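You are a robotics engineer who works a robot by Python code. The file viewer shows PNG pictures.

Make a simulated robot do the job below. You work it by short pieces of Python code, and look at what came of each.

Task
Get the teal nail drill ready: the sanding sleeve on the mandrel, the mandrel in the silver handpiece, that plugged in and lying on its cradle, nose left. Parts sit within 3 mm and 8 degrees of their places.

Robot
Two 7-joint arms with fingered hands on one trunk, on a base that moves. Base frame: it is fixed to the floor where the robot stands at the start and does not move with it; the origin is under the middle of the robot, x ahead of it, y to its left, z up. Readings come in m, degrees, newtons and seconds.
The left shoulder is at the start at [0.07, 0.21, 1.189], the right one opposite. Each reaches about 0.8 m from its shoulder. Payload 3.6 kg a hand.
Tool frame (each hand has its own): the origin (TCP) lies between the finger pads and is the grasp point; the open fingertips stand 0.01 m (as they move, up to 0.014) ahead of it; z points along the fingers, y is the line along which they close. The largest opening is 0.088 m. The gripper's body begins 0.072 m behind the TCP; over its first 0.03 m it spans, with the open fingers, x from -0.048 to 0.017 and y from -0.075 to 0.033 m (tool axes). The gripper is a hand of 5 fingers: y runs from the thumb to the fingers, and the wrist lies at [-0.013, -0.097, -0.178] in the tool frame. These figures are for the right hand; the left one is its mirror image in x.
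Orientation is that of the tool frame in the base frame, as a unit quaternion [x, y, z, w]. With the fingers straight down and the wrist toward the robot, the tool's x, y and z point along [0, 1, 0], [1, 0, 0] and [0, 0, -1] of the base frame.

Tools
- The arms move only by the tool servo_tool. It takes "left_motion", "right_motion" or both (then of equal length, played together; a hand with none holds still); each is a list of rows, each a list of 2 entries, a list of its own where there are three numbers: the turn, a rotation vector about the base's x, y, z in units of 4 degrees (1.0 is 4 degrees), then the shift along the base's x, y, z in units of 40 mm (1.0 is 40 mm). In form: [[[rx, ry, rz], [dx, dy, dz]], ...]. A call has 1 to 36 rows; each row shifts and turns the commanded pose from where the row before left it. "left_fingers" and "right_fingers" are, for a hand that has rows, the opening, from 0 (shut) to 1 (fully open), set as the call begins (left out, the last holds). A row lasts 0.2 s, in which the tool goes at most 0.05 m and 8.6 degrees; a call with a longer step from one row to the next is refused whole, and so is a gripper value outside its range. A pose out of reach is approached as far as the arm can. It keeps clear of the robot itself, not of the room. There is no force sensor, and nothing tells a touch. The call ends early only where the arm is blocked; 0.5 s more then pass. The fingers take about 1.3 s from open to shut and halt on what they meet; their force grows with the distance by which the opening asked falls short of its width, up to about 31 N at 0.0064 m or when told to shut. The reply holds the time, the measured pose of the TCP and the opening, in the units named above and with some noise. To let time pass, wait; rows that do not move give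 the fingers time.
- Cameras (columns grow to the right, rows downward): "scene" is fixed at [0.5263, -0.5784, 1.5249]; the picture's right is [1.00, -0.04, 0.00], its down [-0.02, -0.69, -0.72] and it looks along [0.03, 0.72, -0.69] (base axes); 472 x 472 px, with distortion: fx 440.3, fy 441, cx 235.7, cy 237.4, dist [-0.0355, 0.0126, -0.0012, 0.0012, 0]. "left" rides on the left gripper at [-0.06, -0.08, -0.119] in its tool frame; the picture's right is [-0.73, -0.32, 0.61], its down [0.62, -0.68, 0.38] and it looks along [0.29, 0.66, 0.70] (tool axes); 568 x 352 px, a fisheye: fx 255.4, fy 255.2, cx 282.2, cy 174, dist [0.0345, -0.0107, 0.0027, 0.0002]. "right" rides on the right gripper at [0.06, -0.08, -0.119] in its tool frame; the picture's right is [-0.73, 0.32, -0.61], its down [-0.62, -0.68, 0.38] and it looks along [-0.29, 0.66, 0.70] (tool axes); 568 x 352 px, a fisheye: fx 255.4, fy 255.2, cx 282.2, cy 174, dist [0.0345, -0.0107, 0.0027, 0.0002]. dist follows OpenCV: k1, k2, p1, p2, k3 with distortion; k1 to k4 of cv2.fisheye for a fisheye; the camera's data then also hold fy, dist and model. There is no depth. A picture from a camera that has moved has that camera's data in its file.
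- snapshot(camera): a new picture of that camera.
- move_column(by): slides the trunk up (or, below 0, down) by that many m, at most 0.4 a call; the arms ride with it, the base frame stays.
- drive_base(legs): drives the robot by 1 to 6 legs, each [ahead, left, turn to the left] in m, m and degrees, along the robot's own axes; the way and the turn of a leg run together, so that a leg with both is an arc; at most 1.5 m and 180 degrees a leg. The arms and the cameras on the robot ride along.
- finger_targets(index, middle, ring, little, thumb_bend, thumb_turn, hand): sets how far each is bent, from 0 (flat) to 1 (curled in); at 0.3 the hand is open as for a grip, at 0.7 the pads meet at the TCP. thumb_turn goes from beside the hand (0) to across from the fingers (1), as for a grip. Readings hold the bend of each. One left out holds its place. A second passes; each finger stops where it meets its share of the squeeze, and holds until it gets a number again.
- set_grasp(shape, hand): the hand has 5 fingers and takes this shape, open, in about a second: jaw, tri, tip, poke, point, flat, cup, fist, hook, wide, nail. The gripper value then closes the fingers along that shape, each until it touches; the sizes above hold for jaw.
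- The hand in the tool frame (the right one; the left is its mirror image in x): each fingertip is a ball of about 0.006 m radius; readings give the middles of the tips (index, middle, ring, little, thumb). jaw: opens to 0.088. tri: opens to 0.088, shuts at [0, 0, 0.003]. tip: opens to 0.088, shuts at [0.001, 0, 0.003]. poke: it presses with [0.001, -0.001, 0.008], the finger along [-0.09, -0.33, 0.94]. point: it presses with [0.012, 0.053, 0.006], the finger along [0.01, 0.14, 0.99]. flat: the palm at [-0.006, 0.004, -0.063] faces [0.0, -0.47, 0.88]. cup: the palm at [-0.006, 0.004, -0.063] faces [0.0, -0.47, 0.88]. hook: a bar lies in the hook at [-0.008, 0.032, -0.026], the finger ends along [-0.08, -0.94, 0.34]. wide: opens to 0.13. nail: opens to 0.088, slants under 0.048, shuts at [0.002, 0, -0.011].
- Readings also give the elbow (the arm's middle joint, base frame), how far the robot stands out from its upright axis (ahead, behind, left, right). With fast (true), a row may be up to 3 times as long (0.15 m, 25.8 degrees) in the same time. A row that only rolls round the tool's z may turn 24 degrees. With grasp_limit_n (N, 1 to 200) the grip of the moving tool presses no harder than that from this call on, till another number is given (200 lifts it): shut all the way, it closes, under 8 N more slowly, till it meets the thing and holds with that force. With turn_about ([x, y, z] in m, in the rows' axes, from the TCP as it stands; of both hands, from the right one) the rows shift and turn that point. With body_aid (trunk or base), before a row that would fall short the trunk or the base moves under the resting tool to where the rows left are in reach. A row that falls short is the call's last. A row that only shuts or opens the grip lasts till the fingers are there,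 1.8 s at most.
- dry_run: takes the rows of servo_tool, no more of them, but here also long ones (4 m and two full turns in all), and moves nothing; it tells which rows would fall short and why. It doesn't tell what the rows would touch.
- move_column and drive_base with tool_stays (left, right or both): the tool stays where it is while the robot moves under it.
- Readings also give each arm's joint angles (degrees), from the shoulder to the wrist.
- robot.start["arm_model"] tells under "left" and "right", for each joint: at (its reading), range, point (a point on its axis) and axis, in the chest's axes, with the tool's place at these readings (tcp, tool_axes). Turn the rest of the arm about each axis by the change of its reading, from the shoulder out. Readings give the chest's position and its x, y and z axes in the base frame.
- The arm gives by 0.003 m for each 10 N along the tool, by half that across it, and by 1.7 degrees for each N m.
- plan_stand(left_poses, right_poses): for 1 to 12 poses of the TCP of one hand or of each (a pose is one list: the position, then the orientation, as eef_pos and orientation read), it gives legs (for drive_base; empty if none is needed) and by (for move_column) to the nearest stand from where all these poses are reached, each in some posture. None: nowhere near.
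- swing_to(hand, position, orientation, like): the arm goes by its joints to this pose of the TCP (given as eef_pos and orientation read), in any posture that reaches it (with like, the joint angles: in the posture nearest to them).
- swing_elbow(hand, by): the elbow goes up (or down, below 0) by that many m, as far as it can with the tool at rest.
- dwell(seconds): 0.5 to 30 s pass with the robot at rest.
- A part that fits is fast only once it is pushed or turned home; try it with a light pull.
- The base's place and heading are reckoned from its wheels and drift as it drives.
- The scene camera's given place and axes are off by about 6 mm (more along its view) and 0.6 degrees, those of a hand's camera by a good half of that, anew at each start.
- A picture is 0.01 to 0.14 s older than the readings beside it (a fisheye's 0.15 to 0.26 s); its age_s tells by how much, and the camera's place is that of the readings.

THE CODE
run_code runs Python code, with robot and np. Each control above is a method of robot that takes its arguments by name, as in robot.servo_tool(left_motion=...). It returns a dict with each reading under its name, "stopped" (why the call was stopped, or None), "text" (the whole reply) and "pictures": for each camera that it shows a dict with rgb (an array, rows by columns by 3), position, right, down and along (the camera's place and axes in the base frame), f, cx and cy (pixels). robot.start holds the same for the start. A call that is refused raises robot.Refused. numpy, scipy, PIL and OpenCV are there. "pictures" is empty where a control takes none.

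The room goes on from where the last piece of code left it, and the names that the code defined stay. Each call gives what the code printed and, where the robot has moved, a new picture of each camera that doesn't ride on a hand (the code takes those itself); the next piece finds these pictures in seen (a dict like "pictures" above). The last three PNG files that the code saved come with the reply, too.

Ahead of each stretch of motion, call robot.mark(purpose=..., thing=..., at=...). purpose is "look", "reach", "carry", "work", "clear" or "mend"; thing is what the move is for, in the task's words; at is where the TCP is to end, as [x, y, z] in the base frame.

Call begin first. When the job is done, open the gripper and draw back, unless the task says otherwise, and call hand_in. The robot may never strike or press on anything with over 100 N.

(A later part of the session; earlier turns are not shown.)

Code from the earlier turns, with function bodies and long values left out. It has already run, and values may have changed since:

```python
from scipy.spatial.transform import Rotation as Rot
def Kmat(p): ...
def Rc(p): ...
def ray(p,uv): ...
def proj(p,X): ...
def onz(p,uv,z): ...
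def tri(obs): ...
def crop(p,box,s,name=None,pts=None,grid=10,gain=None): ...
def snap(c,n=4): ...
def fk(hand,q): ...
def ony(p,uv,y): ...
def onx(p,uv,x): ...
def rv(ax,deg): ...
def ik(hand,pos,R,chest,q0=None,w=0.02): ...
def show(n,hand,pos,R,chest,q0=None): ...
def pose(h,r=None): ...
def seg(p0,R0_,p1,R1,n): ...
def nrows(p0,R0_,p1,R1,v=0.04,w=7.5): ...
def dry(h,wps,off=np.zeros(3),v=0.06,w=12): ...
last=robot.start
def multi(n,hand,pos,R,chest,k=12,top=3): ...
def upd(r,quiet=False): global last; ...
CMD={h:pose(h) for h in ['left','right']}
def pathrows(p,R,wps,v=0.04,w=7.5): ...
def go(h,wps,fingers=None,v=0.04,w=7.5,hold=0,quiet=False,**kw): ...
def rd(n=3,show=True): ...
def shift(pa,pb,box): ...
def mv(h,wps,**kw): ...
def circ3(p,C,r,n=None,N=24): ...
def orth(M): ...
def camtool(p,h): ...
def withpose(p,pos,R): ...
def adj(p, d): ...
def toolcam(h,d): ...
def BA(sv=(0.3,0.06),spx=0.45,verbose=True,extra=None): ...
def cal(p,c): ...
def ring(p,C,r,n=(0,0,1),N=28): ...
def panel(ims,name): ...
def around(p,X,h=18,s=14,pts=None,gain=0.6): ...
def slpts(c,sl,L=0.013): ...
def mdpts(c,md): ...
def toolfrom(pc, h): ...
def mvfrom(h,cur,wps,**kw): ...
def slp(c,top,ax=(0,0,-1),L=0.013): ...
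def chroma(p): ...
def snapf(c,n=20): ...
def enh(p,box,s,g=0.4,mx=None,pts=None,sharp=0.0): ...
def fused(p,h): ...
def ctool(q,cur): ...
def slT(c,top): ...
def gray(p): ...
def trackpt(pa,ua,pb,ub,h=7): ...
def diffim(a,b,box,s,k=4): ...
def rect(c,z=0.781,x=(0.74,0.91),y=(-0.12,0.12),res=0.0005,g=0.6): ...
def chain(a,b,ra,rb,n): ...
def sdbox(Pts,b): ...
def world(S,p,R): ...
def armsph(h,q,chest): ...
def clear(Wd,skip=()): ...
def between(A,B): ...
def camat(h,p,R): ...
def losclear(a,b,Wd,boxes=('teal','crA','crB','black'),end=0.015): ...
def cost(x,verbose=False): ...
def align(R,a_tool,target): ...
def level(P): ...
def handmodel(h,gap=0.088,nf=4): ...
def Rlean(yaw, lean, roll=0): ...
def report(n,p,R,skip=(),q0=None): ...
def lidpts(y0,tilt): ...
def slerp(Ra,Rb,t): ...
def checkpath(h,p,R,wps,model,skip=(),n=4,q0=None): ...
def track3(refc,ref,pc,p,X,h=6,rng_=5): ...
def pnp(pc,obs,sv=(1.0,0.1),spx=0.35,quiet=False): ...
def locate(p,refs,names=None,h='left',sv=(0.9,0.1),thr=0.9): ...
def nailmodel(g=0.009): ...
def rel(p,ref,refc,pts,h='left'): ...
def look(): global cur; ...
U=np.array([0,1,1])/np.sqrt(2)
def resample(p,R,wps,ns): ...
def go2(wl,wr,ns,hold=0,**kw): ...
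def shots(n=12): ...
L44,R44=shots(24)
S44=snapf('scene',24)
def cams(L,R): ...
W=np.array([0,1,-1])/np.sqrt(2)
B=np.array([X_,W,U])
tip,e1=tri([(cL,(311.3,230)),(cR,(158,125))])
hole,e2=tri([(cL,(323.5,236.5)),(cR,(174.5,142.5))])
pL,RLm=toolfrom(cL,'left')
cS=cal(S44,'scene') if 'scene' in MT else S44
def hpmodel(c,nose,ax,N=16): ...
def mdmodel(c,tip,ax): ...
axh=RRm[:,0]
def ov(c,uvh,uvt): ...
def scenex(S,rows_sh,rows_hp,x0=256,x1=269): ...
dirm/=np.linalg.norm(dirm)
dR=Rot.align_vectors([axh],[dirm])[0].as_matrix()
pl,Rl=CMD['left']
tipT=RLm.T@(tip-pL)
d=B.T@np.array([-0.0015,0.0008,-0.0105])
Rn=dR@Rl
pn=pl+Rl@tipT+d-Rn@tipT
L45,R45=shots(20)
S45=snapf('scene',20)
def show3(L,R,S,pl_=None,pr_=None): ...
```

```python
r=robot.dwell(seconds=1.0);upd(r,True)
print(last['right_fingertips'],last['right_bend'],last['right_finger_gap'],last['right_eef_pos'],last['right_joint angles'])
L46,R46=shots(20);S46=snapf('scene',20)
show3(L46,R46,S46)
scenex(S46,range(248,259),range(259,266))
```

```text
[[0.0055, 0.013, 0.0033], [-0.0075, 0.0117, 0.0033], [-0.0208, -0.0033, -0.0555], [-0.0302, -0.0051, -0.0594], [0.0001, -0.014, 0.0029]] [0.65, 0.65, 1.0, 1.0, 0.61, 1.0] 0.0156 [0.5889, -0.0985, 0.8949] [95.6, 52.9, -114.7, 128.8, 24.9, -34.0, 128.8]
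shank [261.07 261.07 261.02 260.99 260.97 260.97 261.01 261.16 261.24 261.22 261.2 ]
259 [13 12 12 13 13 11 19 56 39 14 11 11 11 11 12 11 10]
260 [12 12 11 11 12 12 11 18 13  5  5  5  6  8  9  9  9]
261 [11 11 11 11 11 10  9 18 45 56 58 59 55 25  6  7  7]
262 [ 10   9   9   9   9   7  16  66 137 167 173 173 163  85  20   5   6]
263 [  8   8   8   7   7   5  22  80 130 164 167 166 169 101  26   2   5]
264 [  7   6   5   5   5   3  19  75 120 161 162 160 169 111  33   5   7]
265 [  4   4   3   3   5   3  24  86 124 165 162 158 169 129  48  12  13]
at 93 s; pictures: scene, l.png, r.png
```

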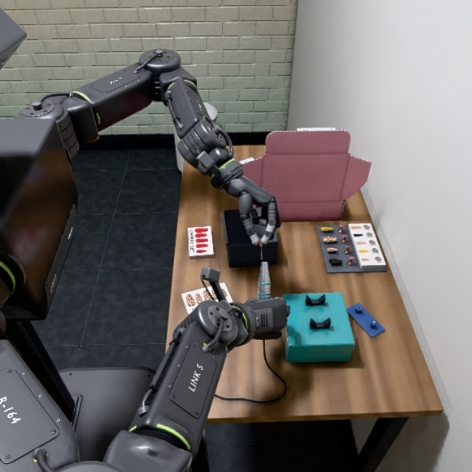

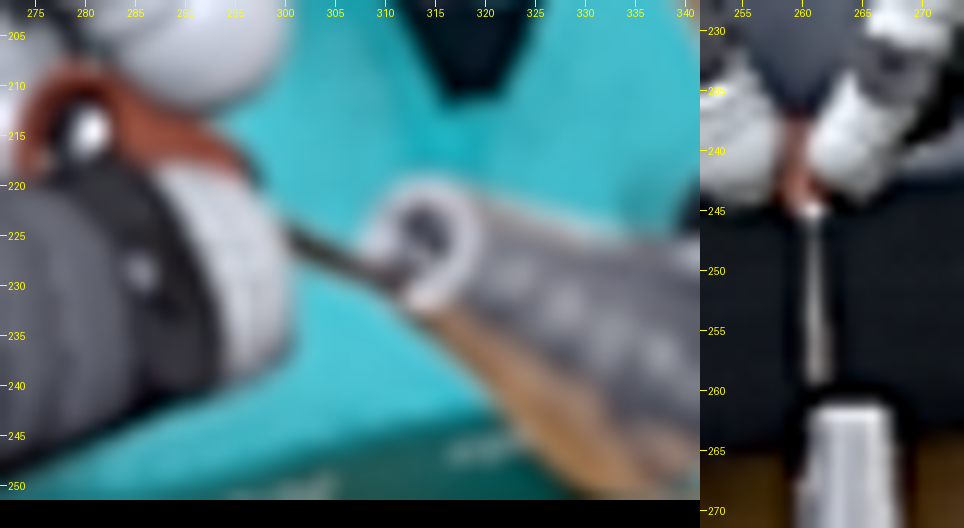

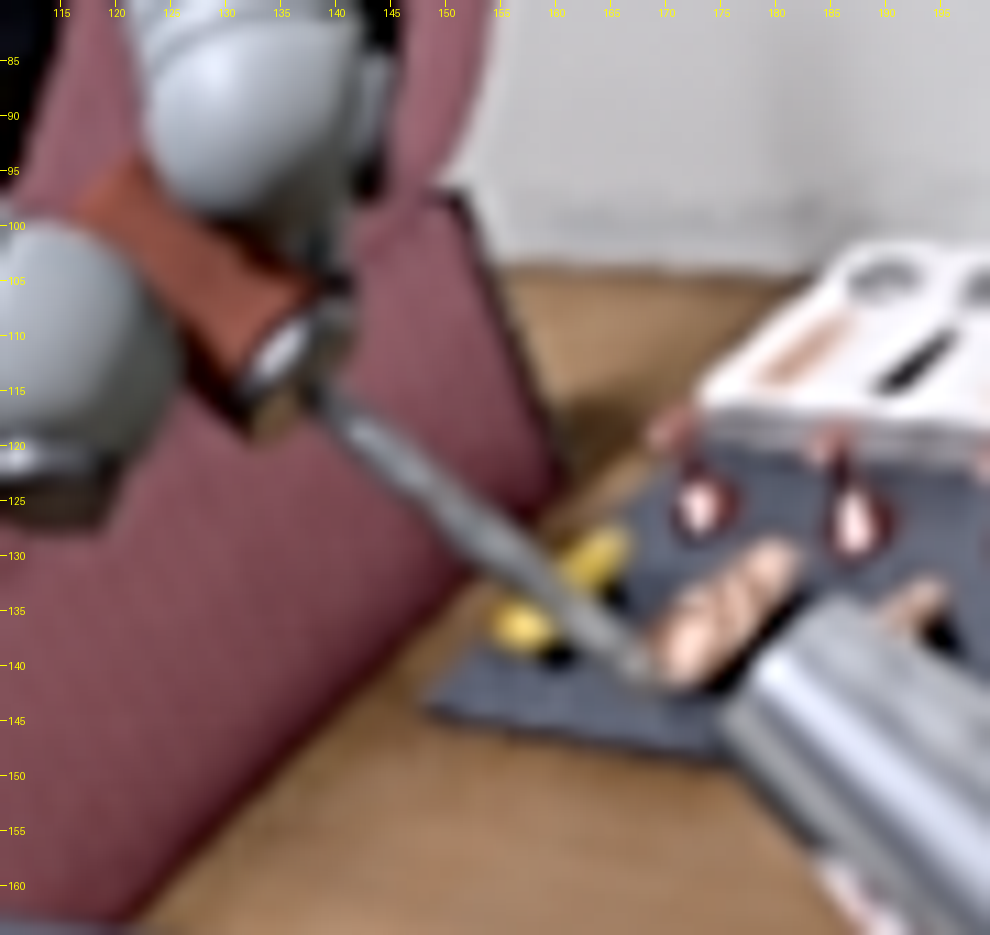

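```python
L47,R47=shots(4)
for L,R,ul,ur in [(L44,R44,(323.5,236.5),(174.5,142.5)),(L45,R45,(315.3,229),(176.5,141.8)),(L46,R46,(313.7,225.2),(180.3,140.5))]:
    a,b=cams(L,R);h_,e=tri([(a,ul),(b,ur)]);p_,R_=toolfrom(b,'right');print((R_.T@(h_-p_)*1000).round(1),e)
panel([enh(R45,(160,120,330,260),4,g=0.8,sharp=0.8),enh(R47,(160,120,330,260),4,g=0.8,sharp=0.8)],'r.png')
panel([enh(L45,(298,167,428,277),5,g=0.8,sharp=0.8),enh(L47,(298,167,428,277),5,g=0.8,sharp=0.8)],'l.png')
```

```text
[75.9 -1.  -1.9] [[0.0, -0.8], [-0.5, 1.0]]
[75.5  0.9 -1.2] [[0.0, -0.6], [-0.3, 0.7]]
[74.6  4.1 -0.9] [[-0.0, 0.2], [0.1, -0.3]]
at 93 s; pictures: r.png, l.png
```

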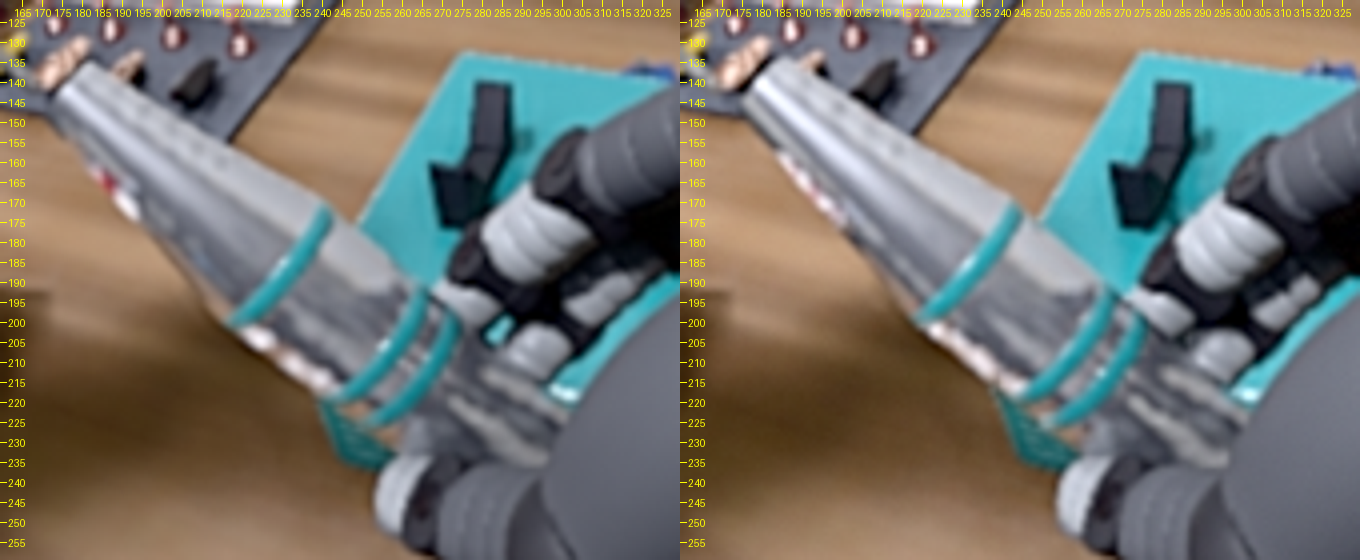

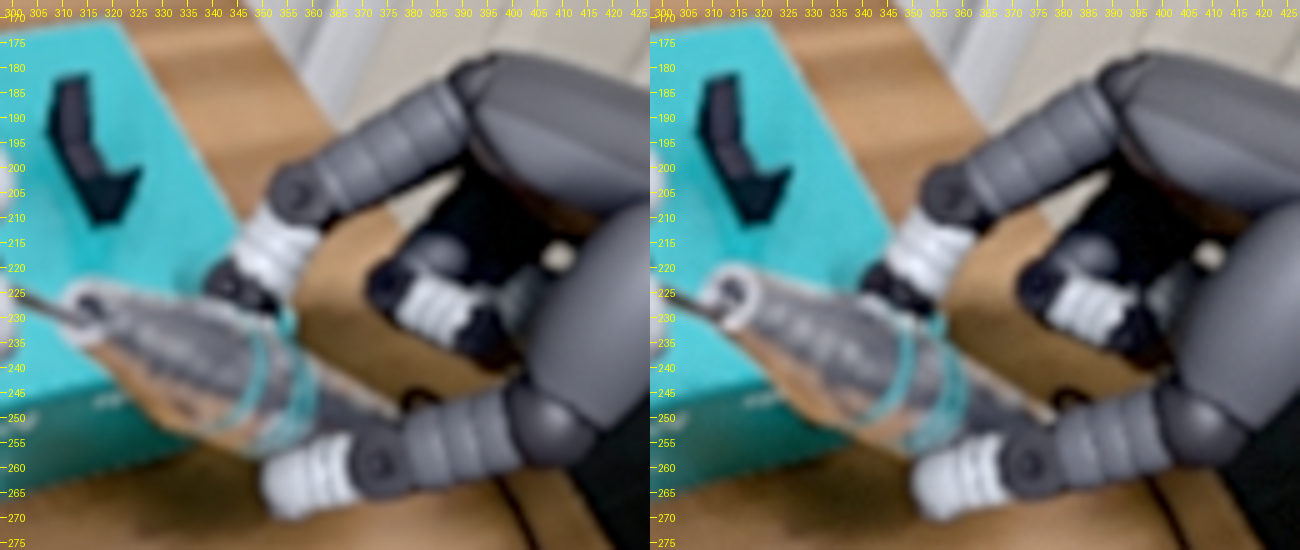

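```python
for i in range(2):
    r=robot.dwell(seconds=0.7);upd(r,True)
    print(r['time'],last['right_fingertips'],last['right_bend'],last['right_finger_gap'])
L48,R48=shots(16);S48=snapf('scene',16)
show3(L48,R48,S48)
scenex(S48,range(248,259),range(259,266))
```

```text
93.3 [[0.0068, 0.0114, 0.0033], [-0.0076, 0.0128, 0.0034], [-0.0208, -0.0033, -0.0555], [-0.0302, -0.0051, -0.0594], [-0.0019, -0.0144, 0.002]] [0.65, 0.64, 1.0, 1.0, 0.61, 1.0] 0.0144
94.1 [[0.0077, 0.0103, 0.0021], [-0.0076, 0.0128, 0.0034], [-0.0208, -0.0033, -0.0555], [-0.0302, -0.0051, -0.0594], [-0.0019, -0.0144, 0.002]] [0.66, 0.64, 1.0, 1.0, 0.61, 1.0] 0.0143
shank [260.91 260.92 260.95 260.99 260.97 260.98 261.09 261.19 261.26 261.25 261.29]
259 [13 13 13 13 13 11 14 38 33 14 11 11 11 11 10 10 10]
260 [12 12 11  9  7  6  5 10 13 10 10  9 10 10 10  9  9]
261 [11 10 18 27 48 59 65 46 12  8  8  8  8  8  8  7  7]
262 [  8  22  67  95 147 174 189 145  46   6   7   7   7   7   7   7   6]
263 [  7  43 112 130 152 172 186 167  63   7   6   6   6   6   6   5   4]
264 [  8  49 112 127 149 167 182 164  78  16   3   4   3   4   4   5   5]
265 [  9  50 108 124 150 169 181 161  93  24   5   8   8   9  10  10  11]
at 94 s; pictures: scene, l.png, r.png
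```

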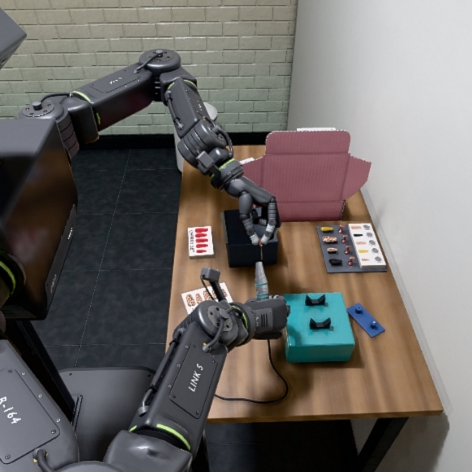

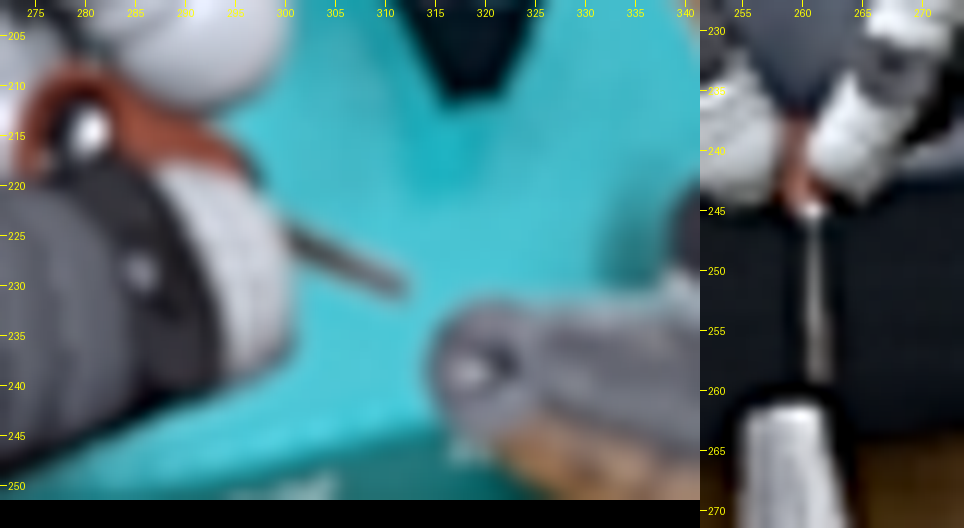

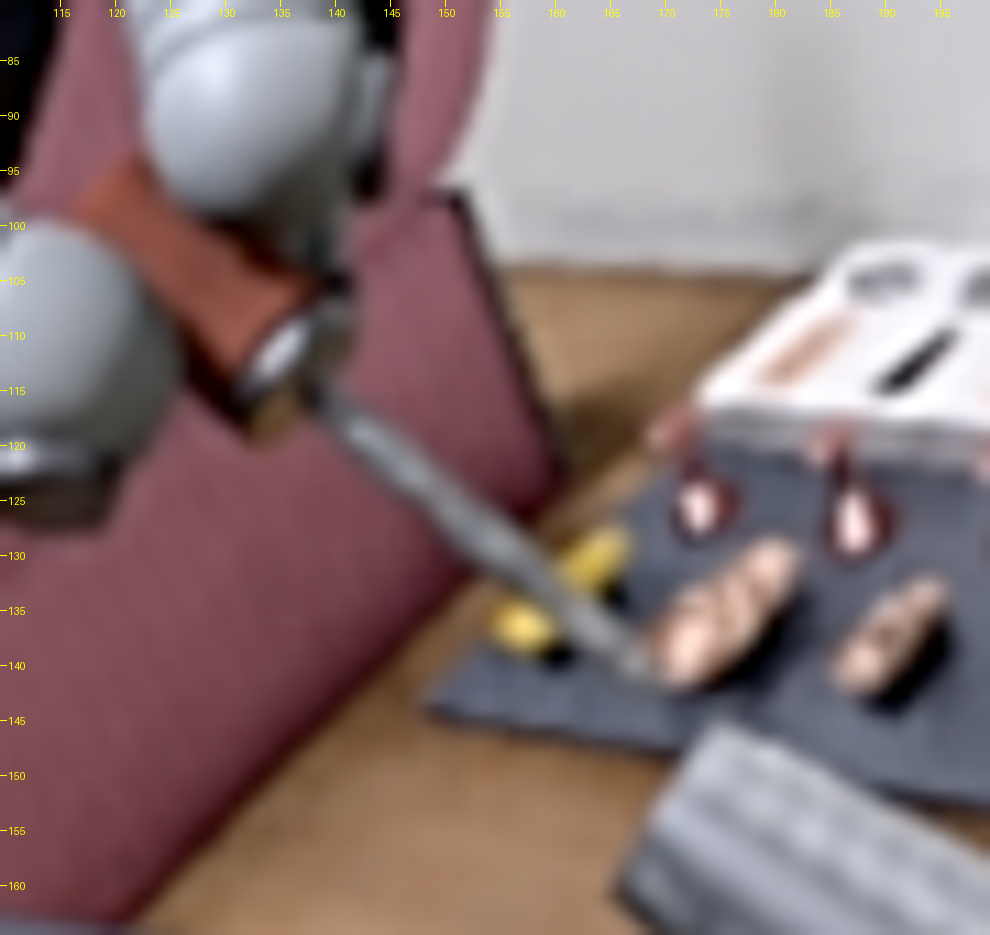

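```python
robot.mark(purpose='mend',thing='steady the grip on the silver handpiece',at=[0.59,-0.10,0.895])
r=robot.servo_tool(right_motion=[[[0,0,0],[0,0,0]]]*4,right_fingers=0.12,grasp_limit_n=200);upd(r,True)
print(r['time'],last['right_fingertips'],last['right_bend'],last['right_finger_gap'],last['left_finger_gap'],last['left_fingertips'])
L49,R49=shots(8);S49=snapf('scene',8)
show3(L49,R49,S49)
enh(R49,(160,120,330,260),5,g=0.8,sharp=0.8).save('s.png')
scenex(S49,range(248,259),range(259,266))
```

```text
95.1 [[0.0074, 0.012, 0.0036], [-0.0057, 0.0132, 0.0025], [-0.0208, -0.0033, -0.0555], [-0.0302, -0.0051, -0.0594], [-0.0006, -0.0149, 0.0019]] [0.65, 0.64, 1.0, 1.0, 0.61, 1.0] 0.0146 0.0042 [[-0.0078, 0.0065, 0.0032], [0.0071, 0.0081, 0.0027], [0.0204, -0.0058, -0.0488], [0.0295, -0.0066, -0.0539], [0.0002, -0.0076, 0.0018]]
shank [261.01 260.99 261.02 261.02 260.96 260.99 261.08 261.21 261.25 261.25 261.26]
259 [13 12 13 12 12 10 12 38 31 12 11 11 11 11 11 11 10]
260 [12 11 11 11 15 23 44 45 43 24  9  8 10 10 10 10  9]
261 [ 11  11   9  21  56  84 136 138 135  85  25   5   8   8   8   8   7]
262 [ 10  10   7  39 106 132 157 166 176 127  45   8   7   7   7   7   7]
263 [  8   7   7  44 110 132 154 161 172 136  51   7   5   6   6   6   6]
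264 [  7   5   8  49 109 131 152 157 167 150  61   7   3   4   4   5   6]
265 [  5   4   5  45 105 129 150 152 167 166  76  16   9  11  10  10  11]
at 95 s; pictures: scene, l.png, r.png, s.png
```

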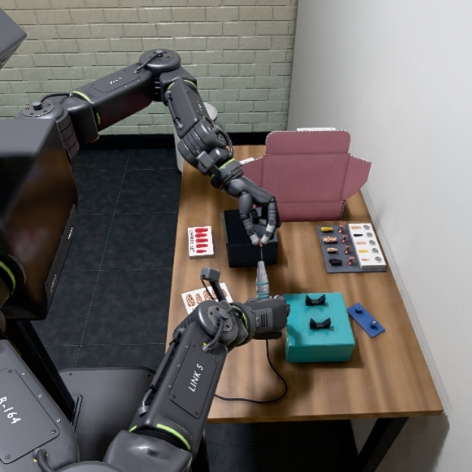

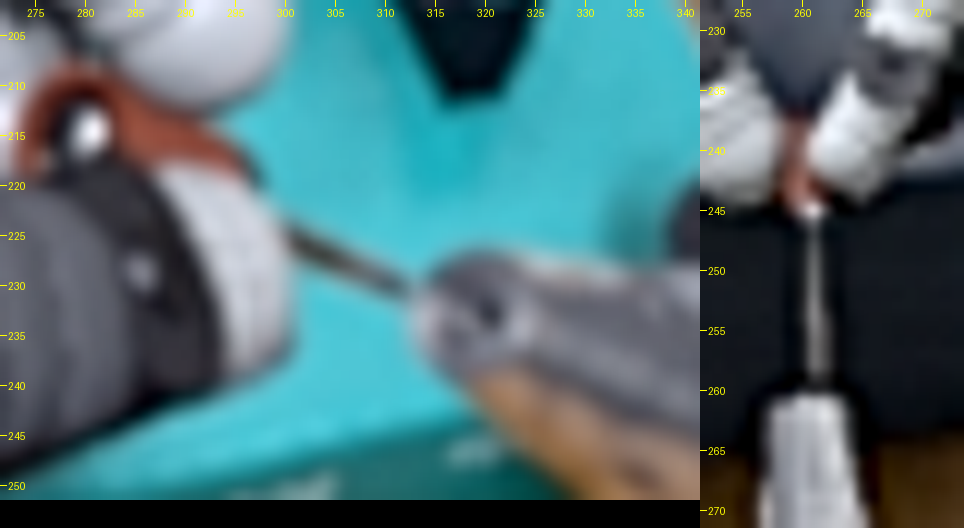

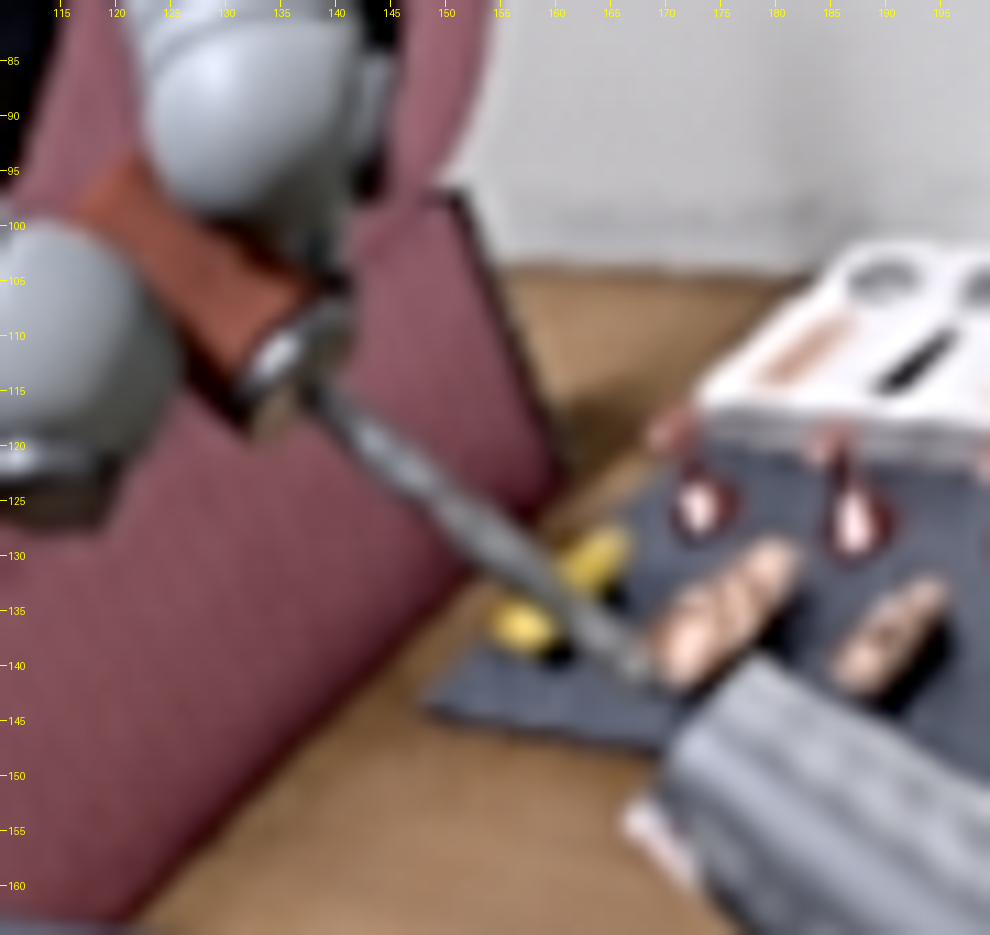

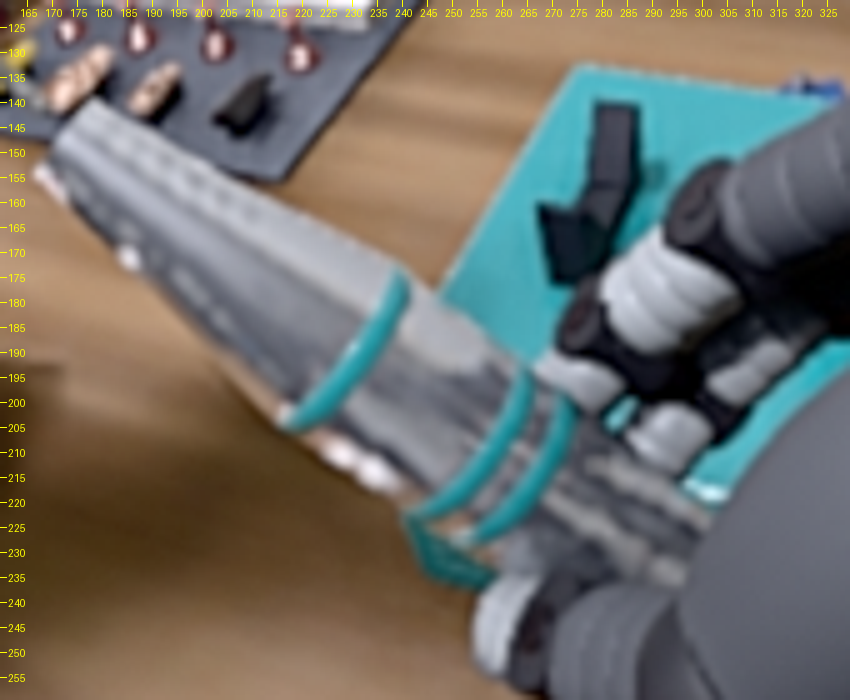

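```python
def nosex(S,y=264):
    g=S['f32'].mean(2)[y,250:274];m=np.clip(g-12,0,100);return (m*np.arange(250,274)).sum()/m.sum()
print(nosex(S49))
for i in range(2):
    r=robot.dwell(seconds=0.7);upd(r,True);S=snapf('scene',3)
    print(r['time'],last['right_fingertips'][:2],last['right_fingertips'][4],last['right_finger_gap'],nosex(S))
L50,R50=shots(12);S50=snapf('scene',12);print(nosex(S50))
show3(L50,R50,S50)
enh(R50,(160,120,330,260),5,g=0.8,sharp=0.8).save('s.png')
```

```text
260.57182909733655
95.8 [[0.0074, 0.012, 0.0036], [-0.0057, 0.0132, 0.0025]] [-0.0006, -0.0149, 0.0019] 0.0146 260.7594446238295
96.5 [[0.0074, 0.012, 0.0036], [-0.0057, 0.0132, 0.0025]] [-0.0006, -0.0149, 0.0019] 0.0146 260.7436560530143
260.74712365265833
at 97 s; pictures: scene, l.png, r.png, s.png
```

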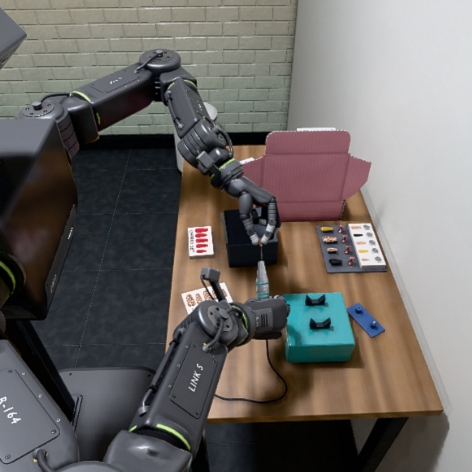

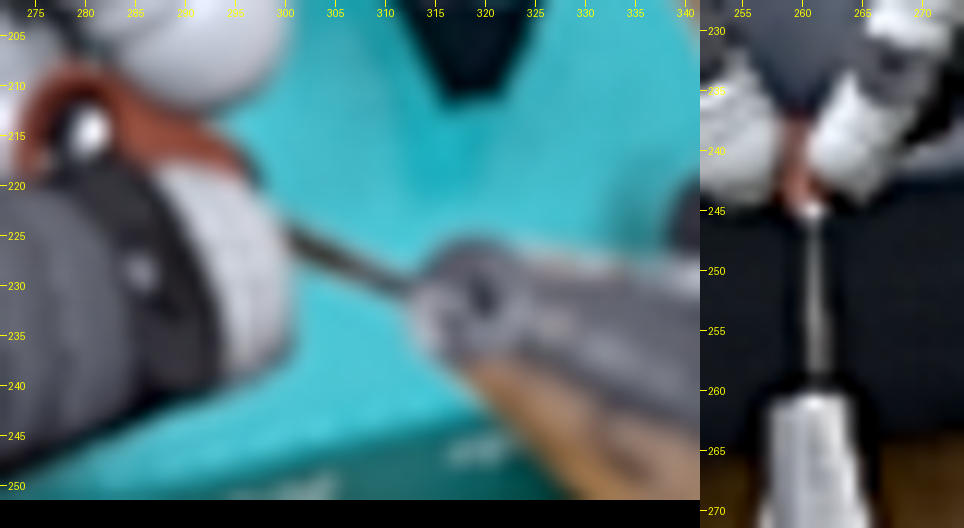

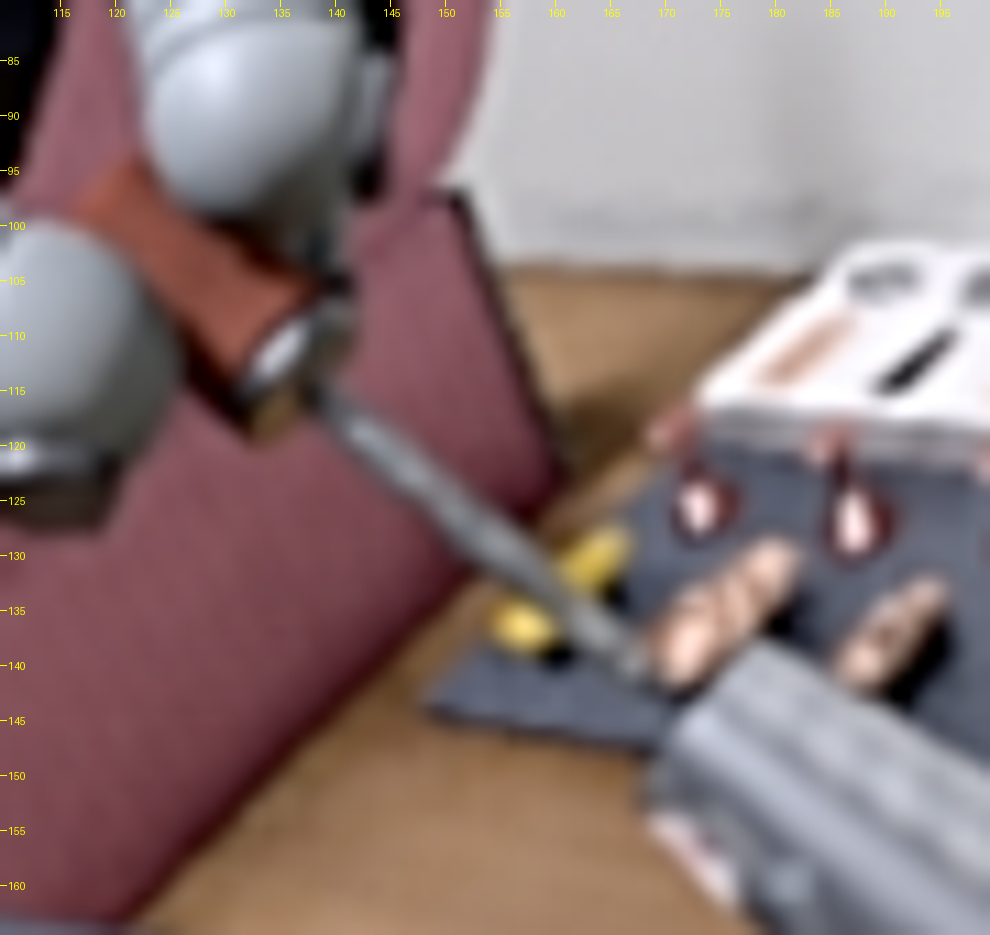

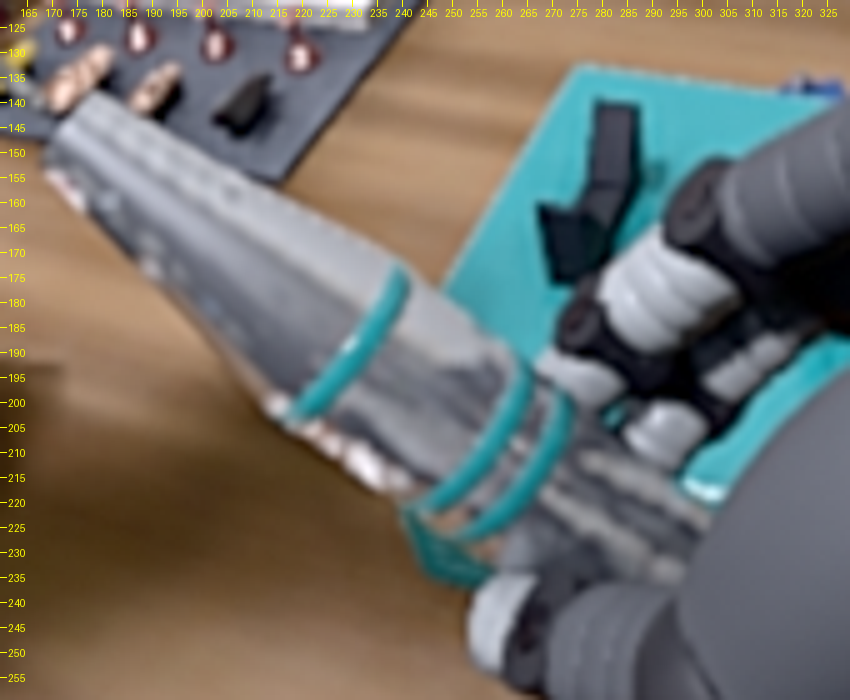

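```python
def reloff(L,R,S,dl,dr,dsx,X0,w=(0.5,0.5,0.25)):
    a,b=cams(L,R);s=cal(S,'scene')
    J=lambda c:np.array([(proj(c,X0+0.001*e)-proj(c,X0)) for e in B]).T
    A=np.vstack([J(a)/w[0],J(b)/w[1],J(s)[:1]/w[2]]);y=np.r_[np.array(dl)/w[0],np.array(dr)/w[1],dsx/w[2]]
    x=np.linalg.lstsq(A,y,rcond=None)[0];print('hole-tip (X,W,U) mm',x.round(2),'res',(A@x-y).round(1));return x
off=reloff(L50,R50,S50,np.array((318.6,231.5))-(311.3,230),np.array((173.3,144.8))-(168,140.8),260.65-261.25,hole)
cL,cR=cams(L50,R50)
hole,e=tri([(cL,(318.6,231.5)),(cR,(173.3,144.8))]);print(e)
pR,RRm=toolfrom(cR,'right');print('hole in R tool',RRm.T@(hole-pR))
ctr=pR+RRm@np.array([0,-0.001,-0.0025]);axh=(hole-ctr)/np.linalg.norm(hole-ctr);print(B@axh)
tip,e=tri([(cL,(311.3,230)),(cR,(168,140.8))]);top,e2=tri([(cL,(279,214.5)),(cR,(120,97))]);axm=(top-tip)/np.linalg.norm(top-tip);print(e,e2,B@axm)
enh(L50,(265,195,385,270),9,g=0.9,sharp=0.8,pts=ov(cL,(318.6,231.5),(311.3,230))).save('l.png')
enh(R50,(100,75,285,235),6,g=0.9,sharp=0.8,pts=ov(cR,(173.3,144.8),(168,140.8))).save('r.png')
enh(S50,(240,225,290,305),11,g=0.8,sharp=0.8,pts=ov(cS,(260.65,260.8),(261.25,259.2))).save('s.png')
```

```text
hole-tip (X,W,U) mm [-1.76 -2.98 -4.15] res [-0.3 -0.9  0.1  0.3 -0.8]
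[[-0.0, -0.3], [-0.2, 0.3]]
hole in R tool [ 0.0755 -0.0026 -0.0026]
[-0.0226 -0.0044  0.9997]
[[0.0, -0.0], [-0.0, 0.0]] [[0.1, -1.0], [-0.5, 1.0]] [-0.0028 -0.0148  0.9999]
at 97 s; pictures: l.png, r.png, s.png
```

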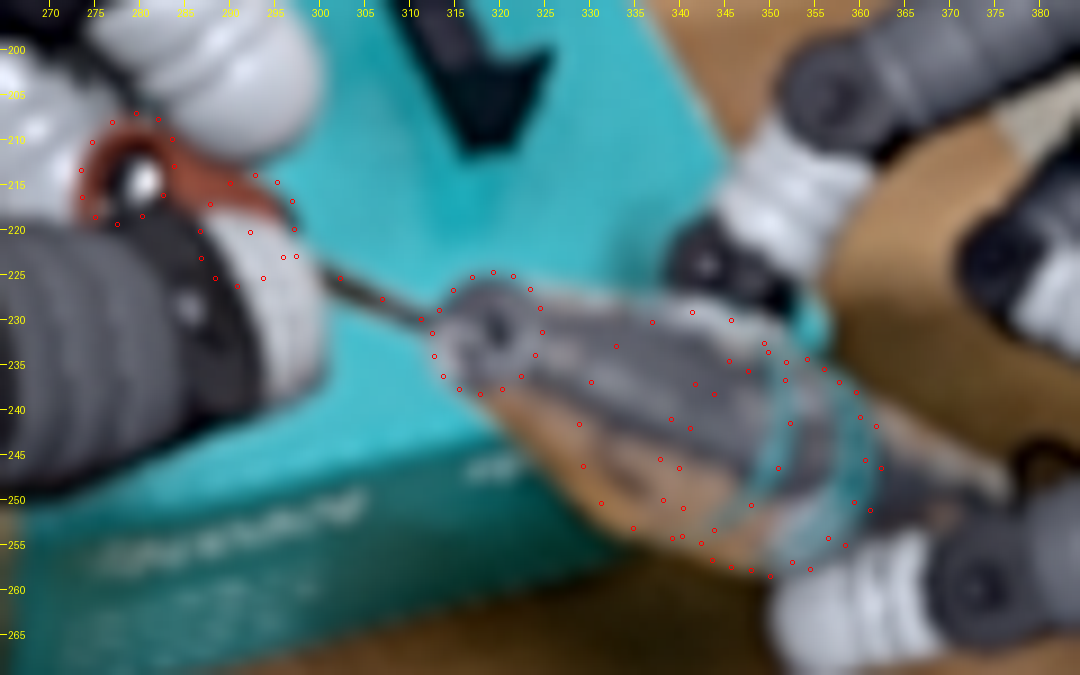

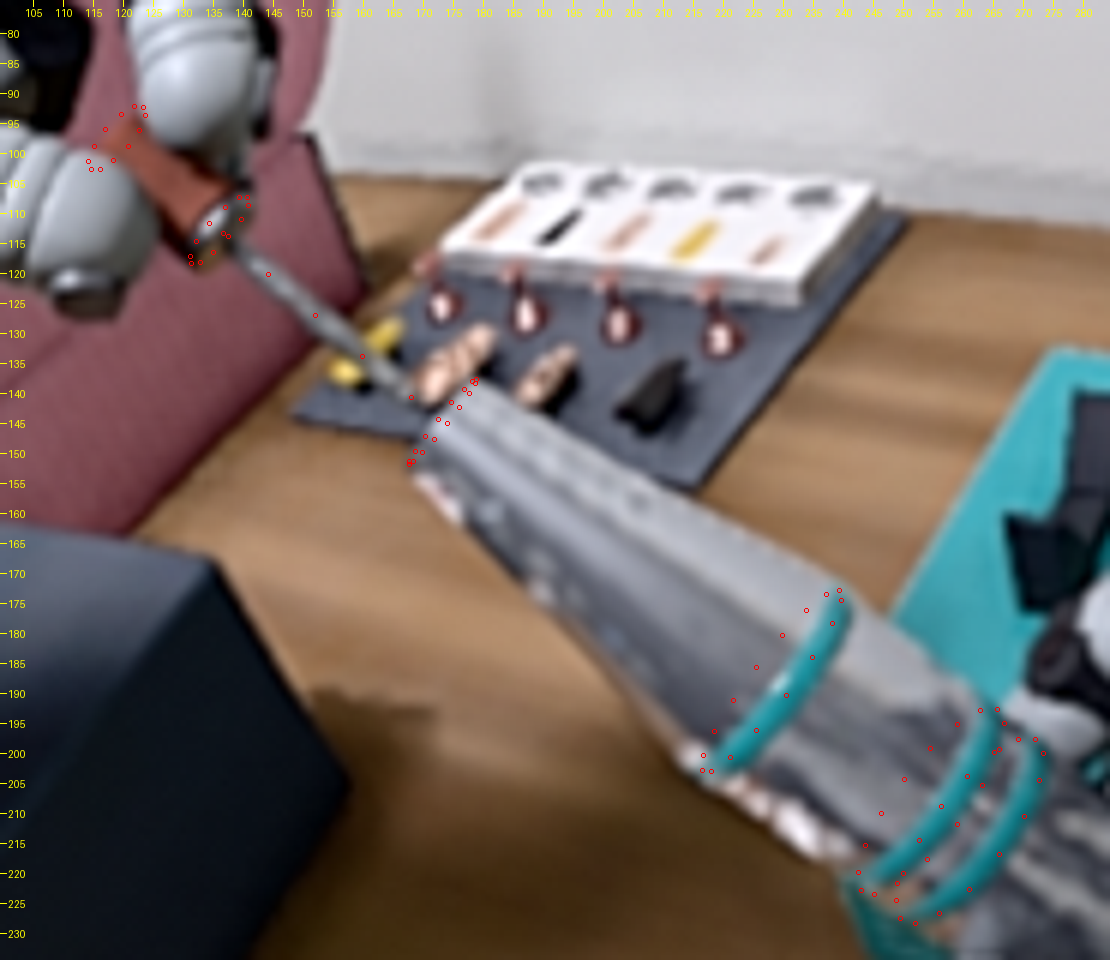

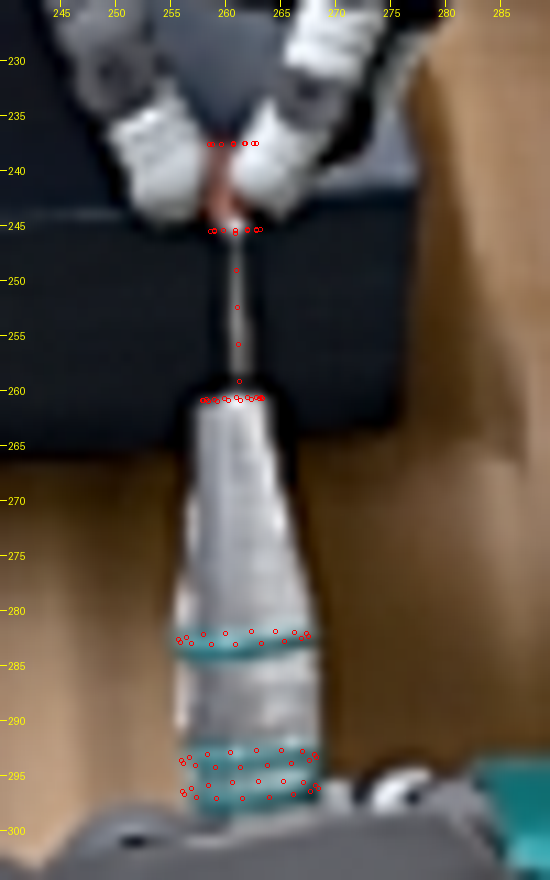

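```python
robot.mark(purpose='work',thing='mandrel into the silver handpiece',at=[round(float(x),3) for x in CMD['left'][0]-0.018*U])
def stepL(dx,dw,du,**kw):
    pl,Rl=CMD['left'];return go('left',[(pl+B.T@np.array([dx,dw,du])/1000,Rl)],**kw)
r=stepL(-1.4,-2.5,-1.8,v=0.002,hold=2)
L51,R51=shots(16);S51=snapf('scene',16);print(nosex(S51),r['right_fingertips'][:2])
show3(L51,R51,S51);scenex(S51,range(250,260),range(259,265))
```

```text
left rows 4 stopped None pos [ 0.5834 -0.0203  0.9774] err mm [-1.4  0.5 -0.6] deg [ 0.35 -0.02 -0.32] gap 0.0042 q [91.3, 56.5, -93.6, 133.4, 45.7, -43.9, 113.5]
{"left joints allow a turn about the tool's z of": [360.0, -150.0]}
263.3398808470477 [[0.0074, 0.012, 0.0036], [-0.008, 0.0127, 0.0029]]
shank [260.77 260.72 260.72 260.77 260.75 260.67 260.69 260.78 260.7  260.64]
259 [13 13 13 13 12 17 53 71 19  5  7  8 10 10 10 11 11]
260 [12 12 12 12 11 10 33 65 46 50 52 50 35 10  7  9  9]
261 [ 11  11  11  11  10  10  42 103 136 153 159 153 113  34   4   8   8]
262 [ 10  10  10   9   7  19  71 118 150 163 163 175 143  45   2   7   7]
263 [  9   8   8   7   4  18  71 112 150 160 157 175 151  48   0   5   5]
264 [  6   6   6   5   3  19  74 111 152 159 158 173 152  50   3   6   8]
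at 97 s; pictures: scene, l.png, r.png
```

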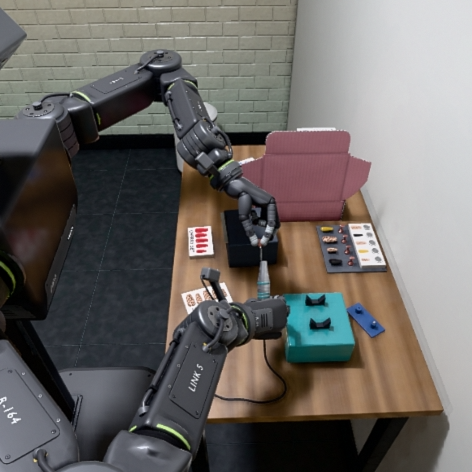

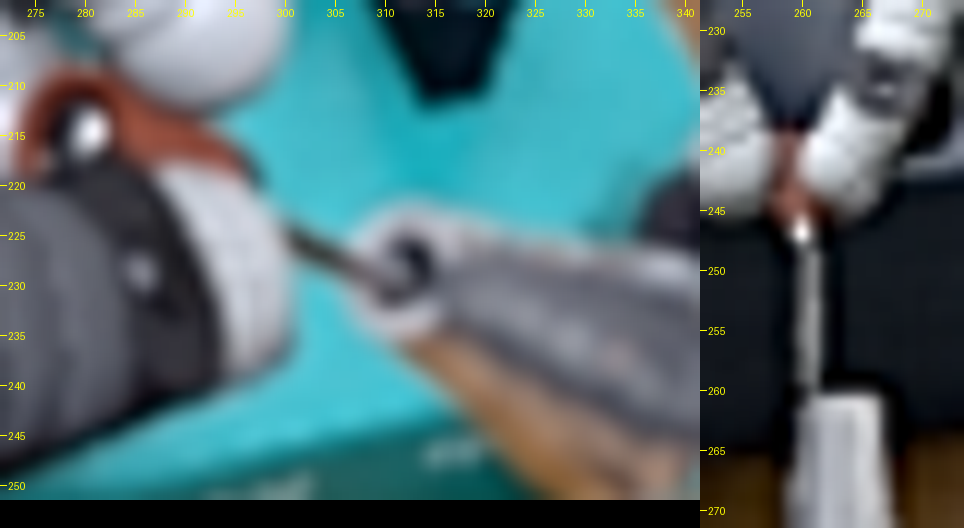

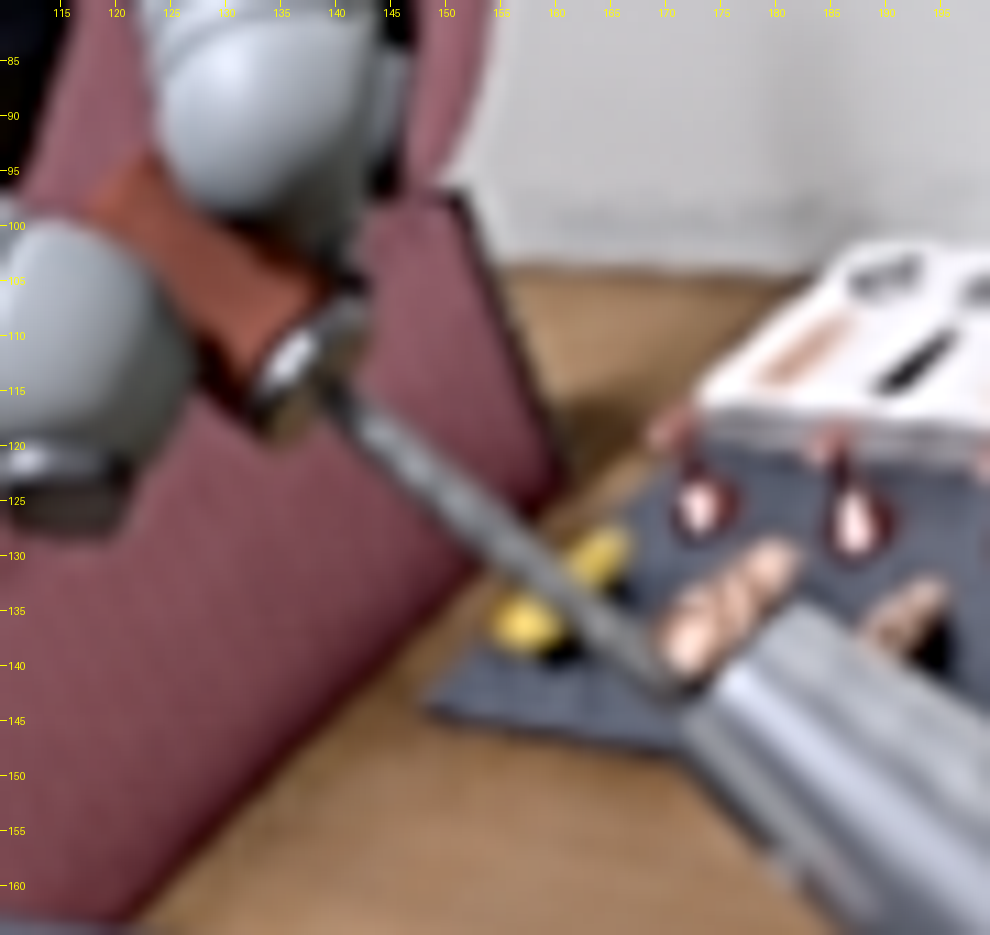

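```python
robot.mark(purpose='mend',thing='steady the grip on the silver handpiece',at=[0.59,-0.10,0.895])
r=robot.servo_tool(right_motion=[[[0,0,0],[0,0,0]]]*5,right_fingers=0.158);upd(r,True)
print(r['time'],last['right_fingertips'],last['right_bend'],last['right_finger_gap'])
L52,R52=shots(8);S52=snapf('scene',8);print(nosex(S52))
show3(L52,R52,S52)
panel([enh(R50,(235,165,320,260),5,g=0.8,sharp=0.8),enh(R51,(235,165,320,260),5,g=0.8,sharp=0.8),enh(R52,(235,165,320,260),5,g=0.8,sharp=0.8)],'s.png')
```

```text
99.1 [[0.0085, 0.0133, 0.0027], [-0.008, 0.0127, 0.0029], [-0.021, -0.005, -0.0529], [-0.0304, -0.0056, -0.0589], [0.0003, -0.0154, 0.0023]] [0.64, 0.64, 1.0, 1.0, 0.62, 1.0] 0.0149
263.51611936720997
at 99 s; pictures: scene, l.png, r.png, s.png
```

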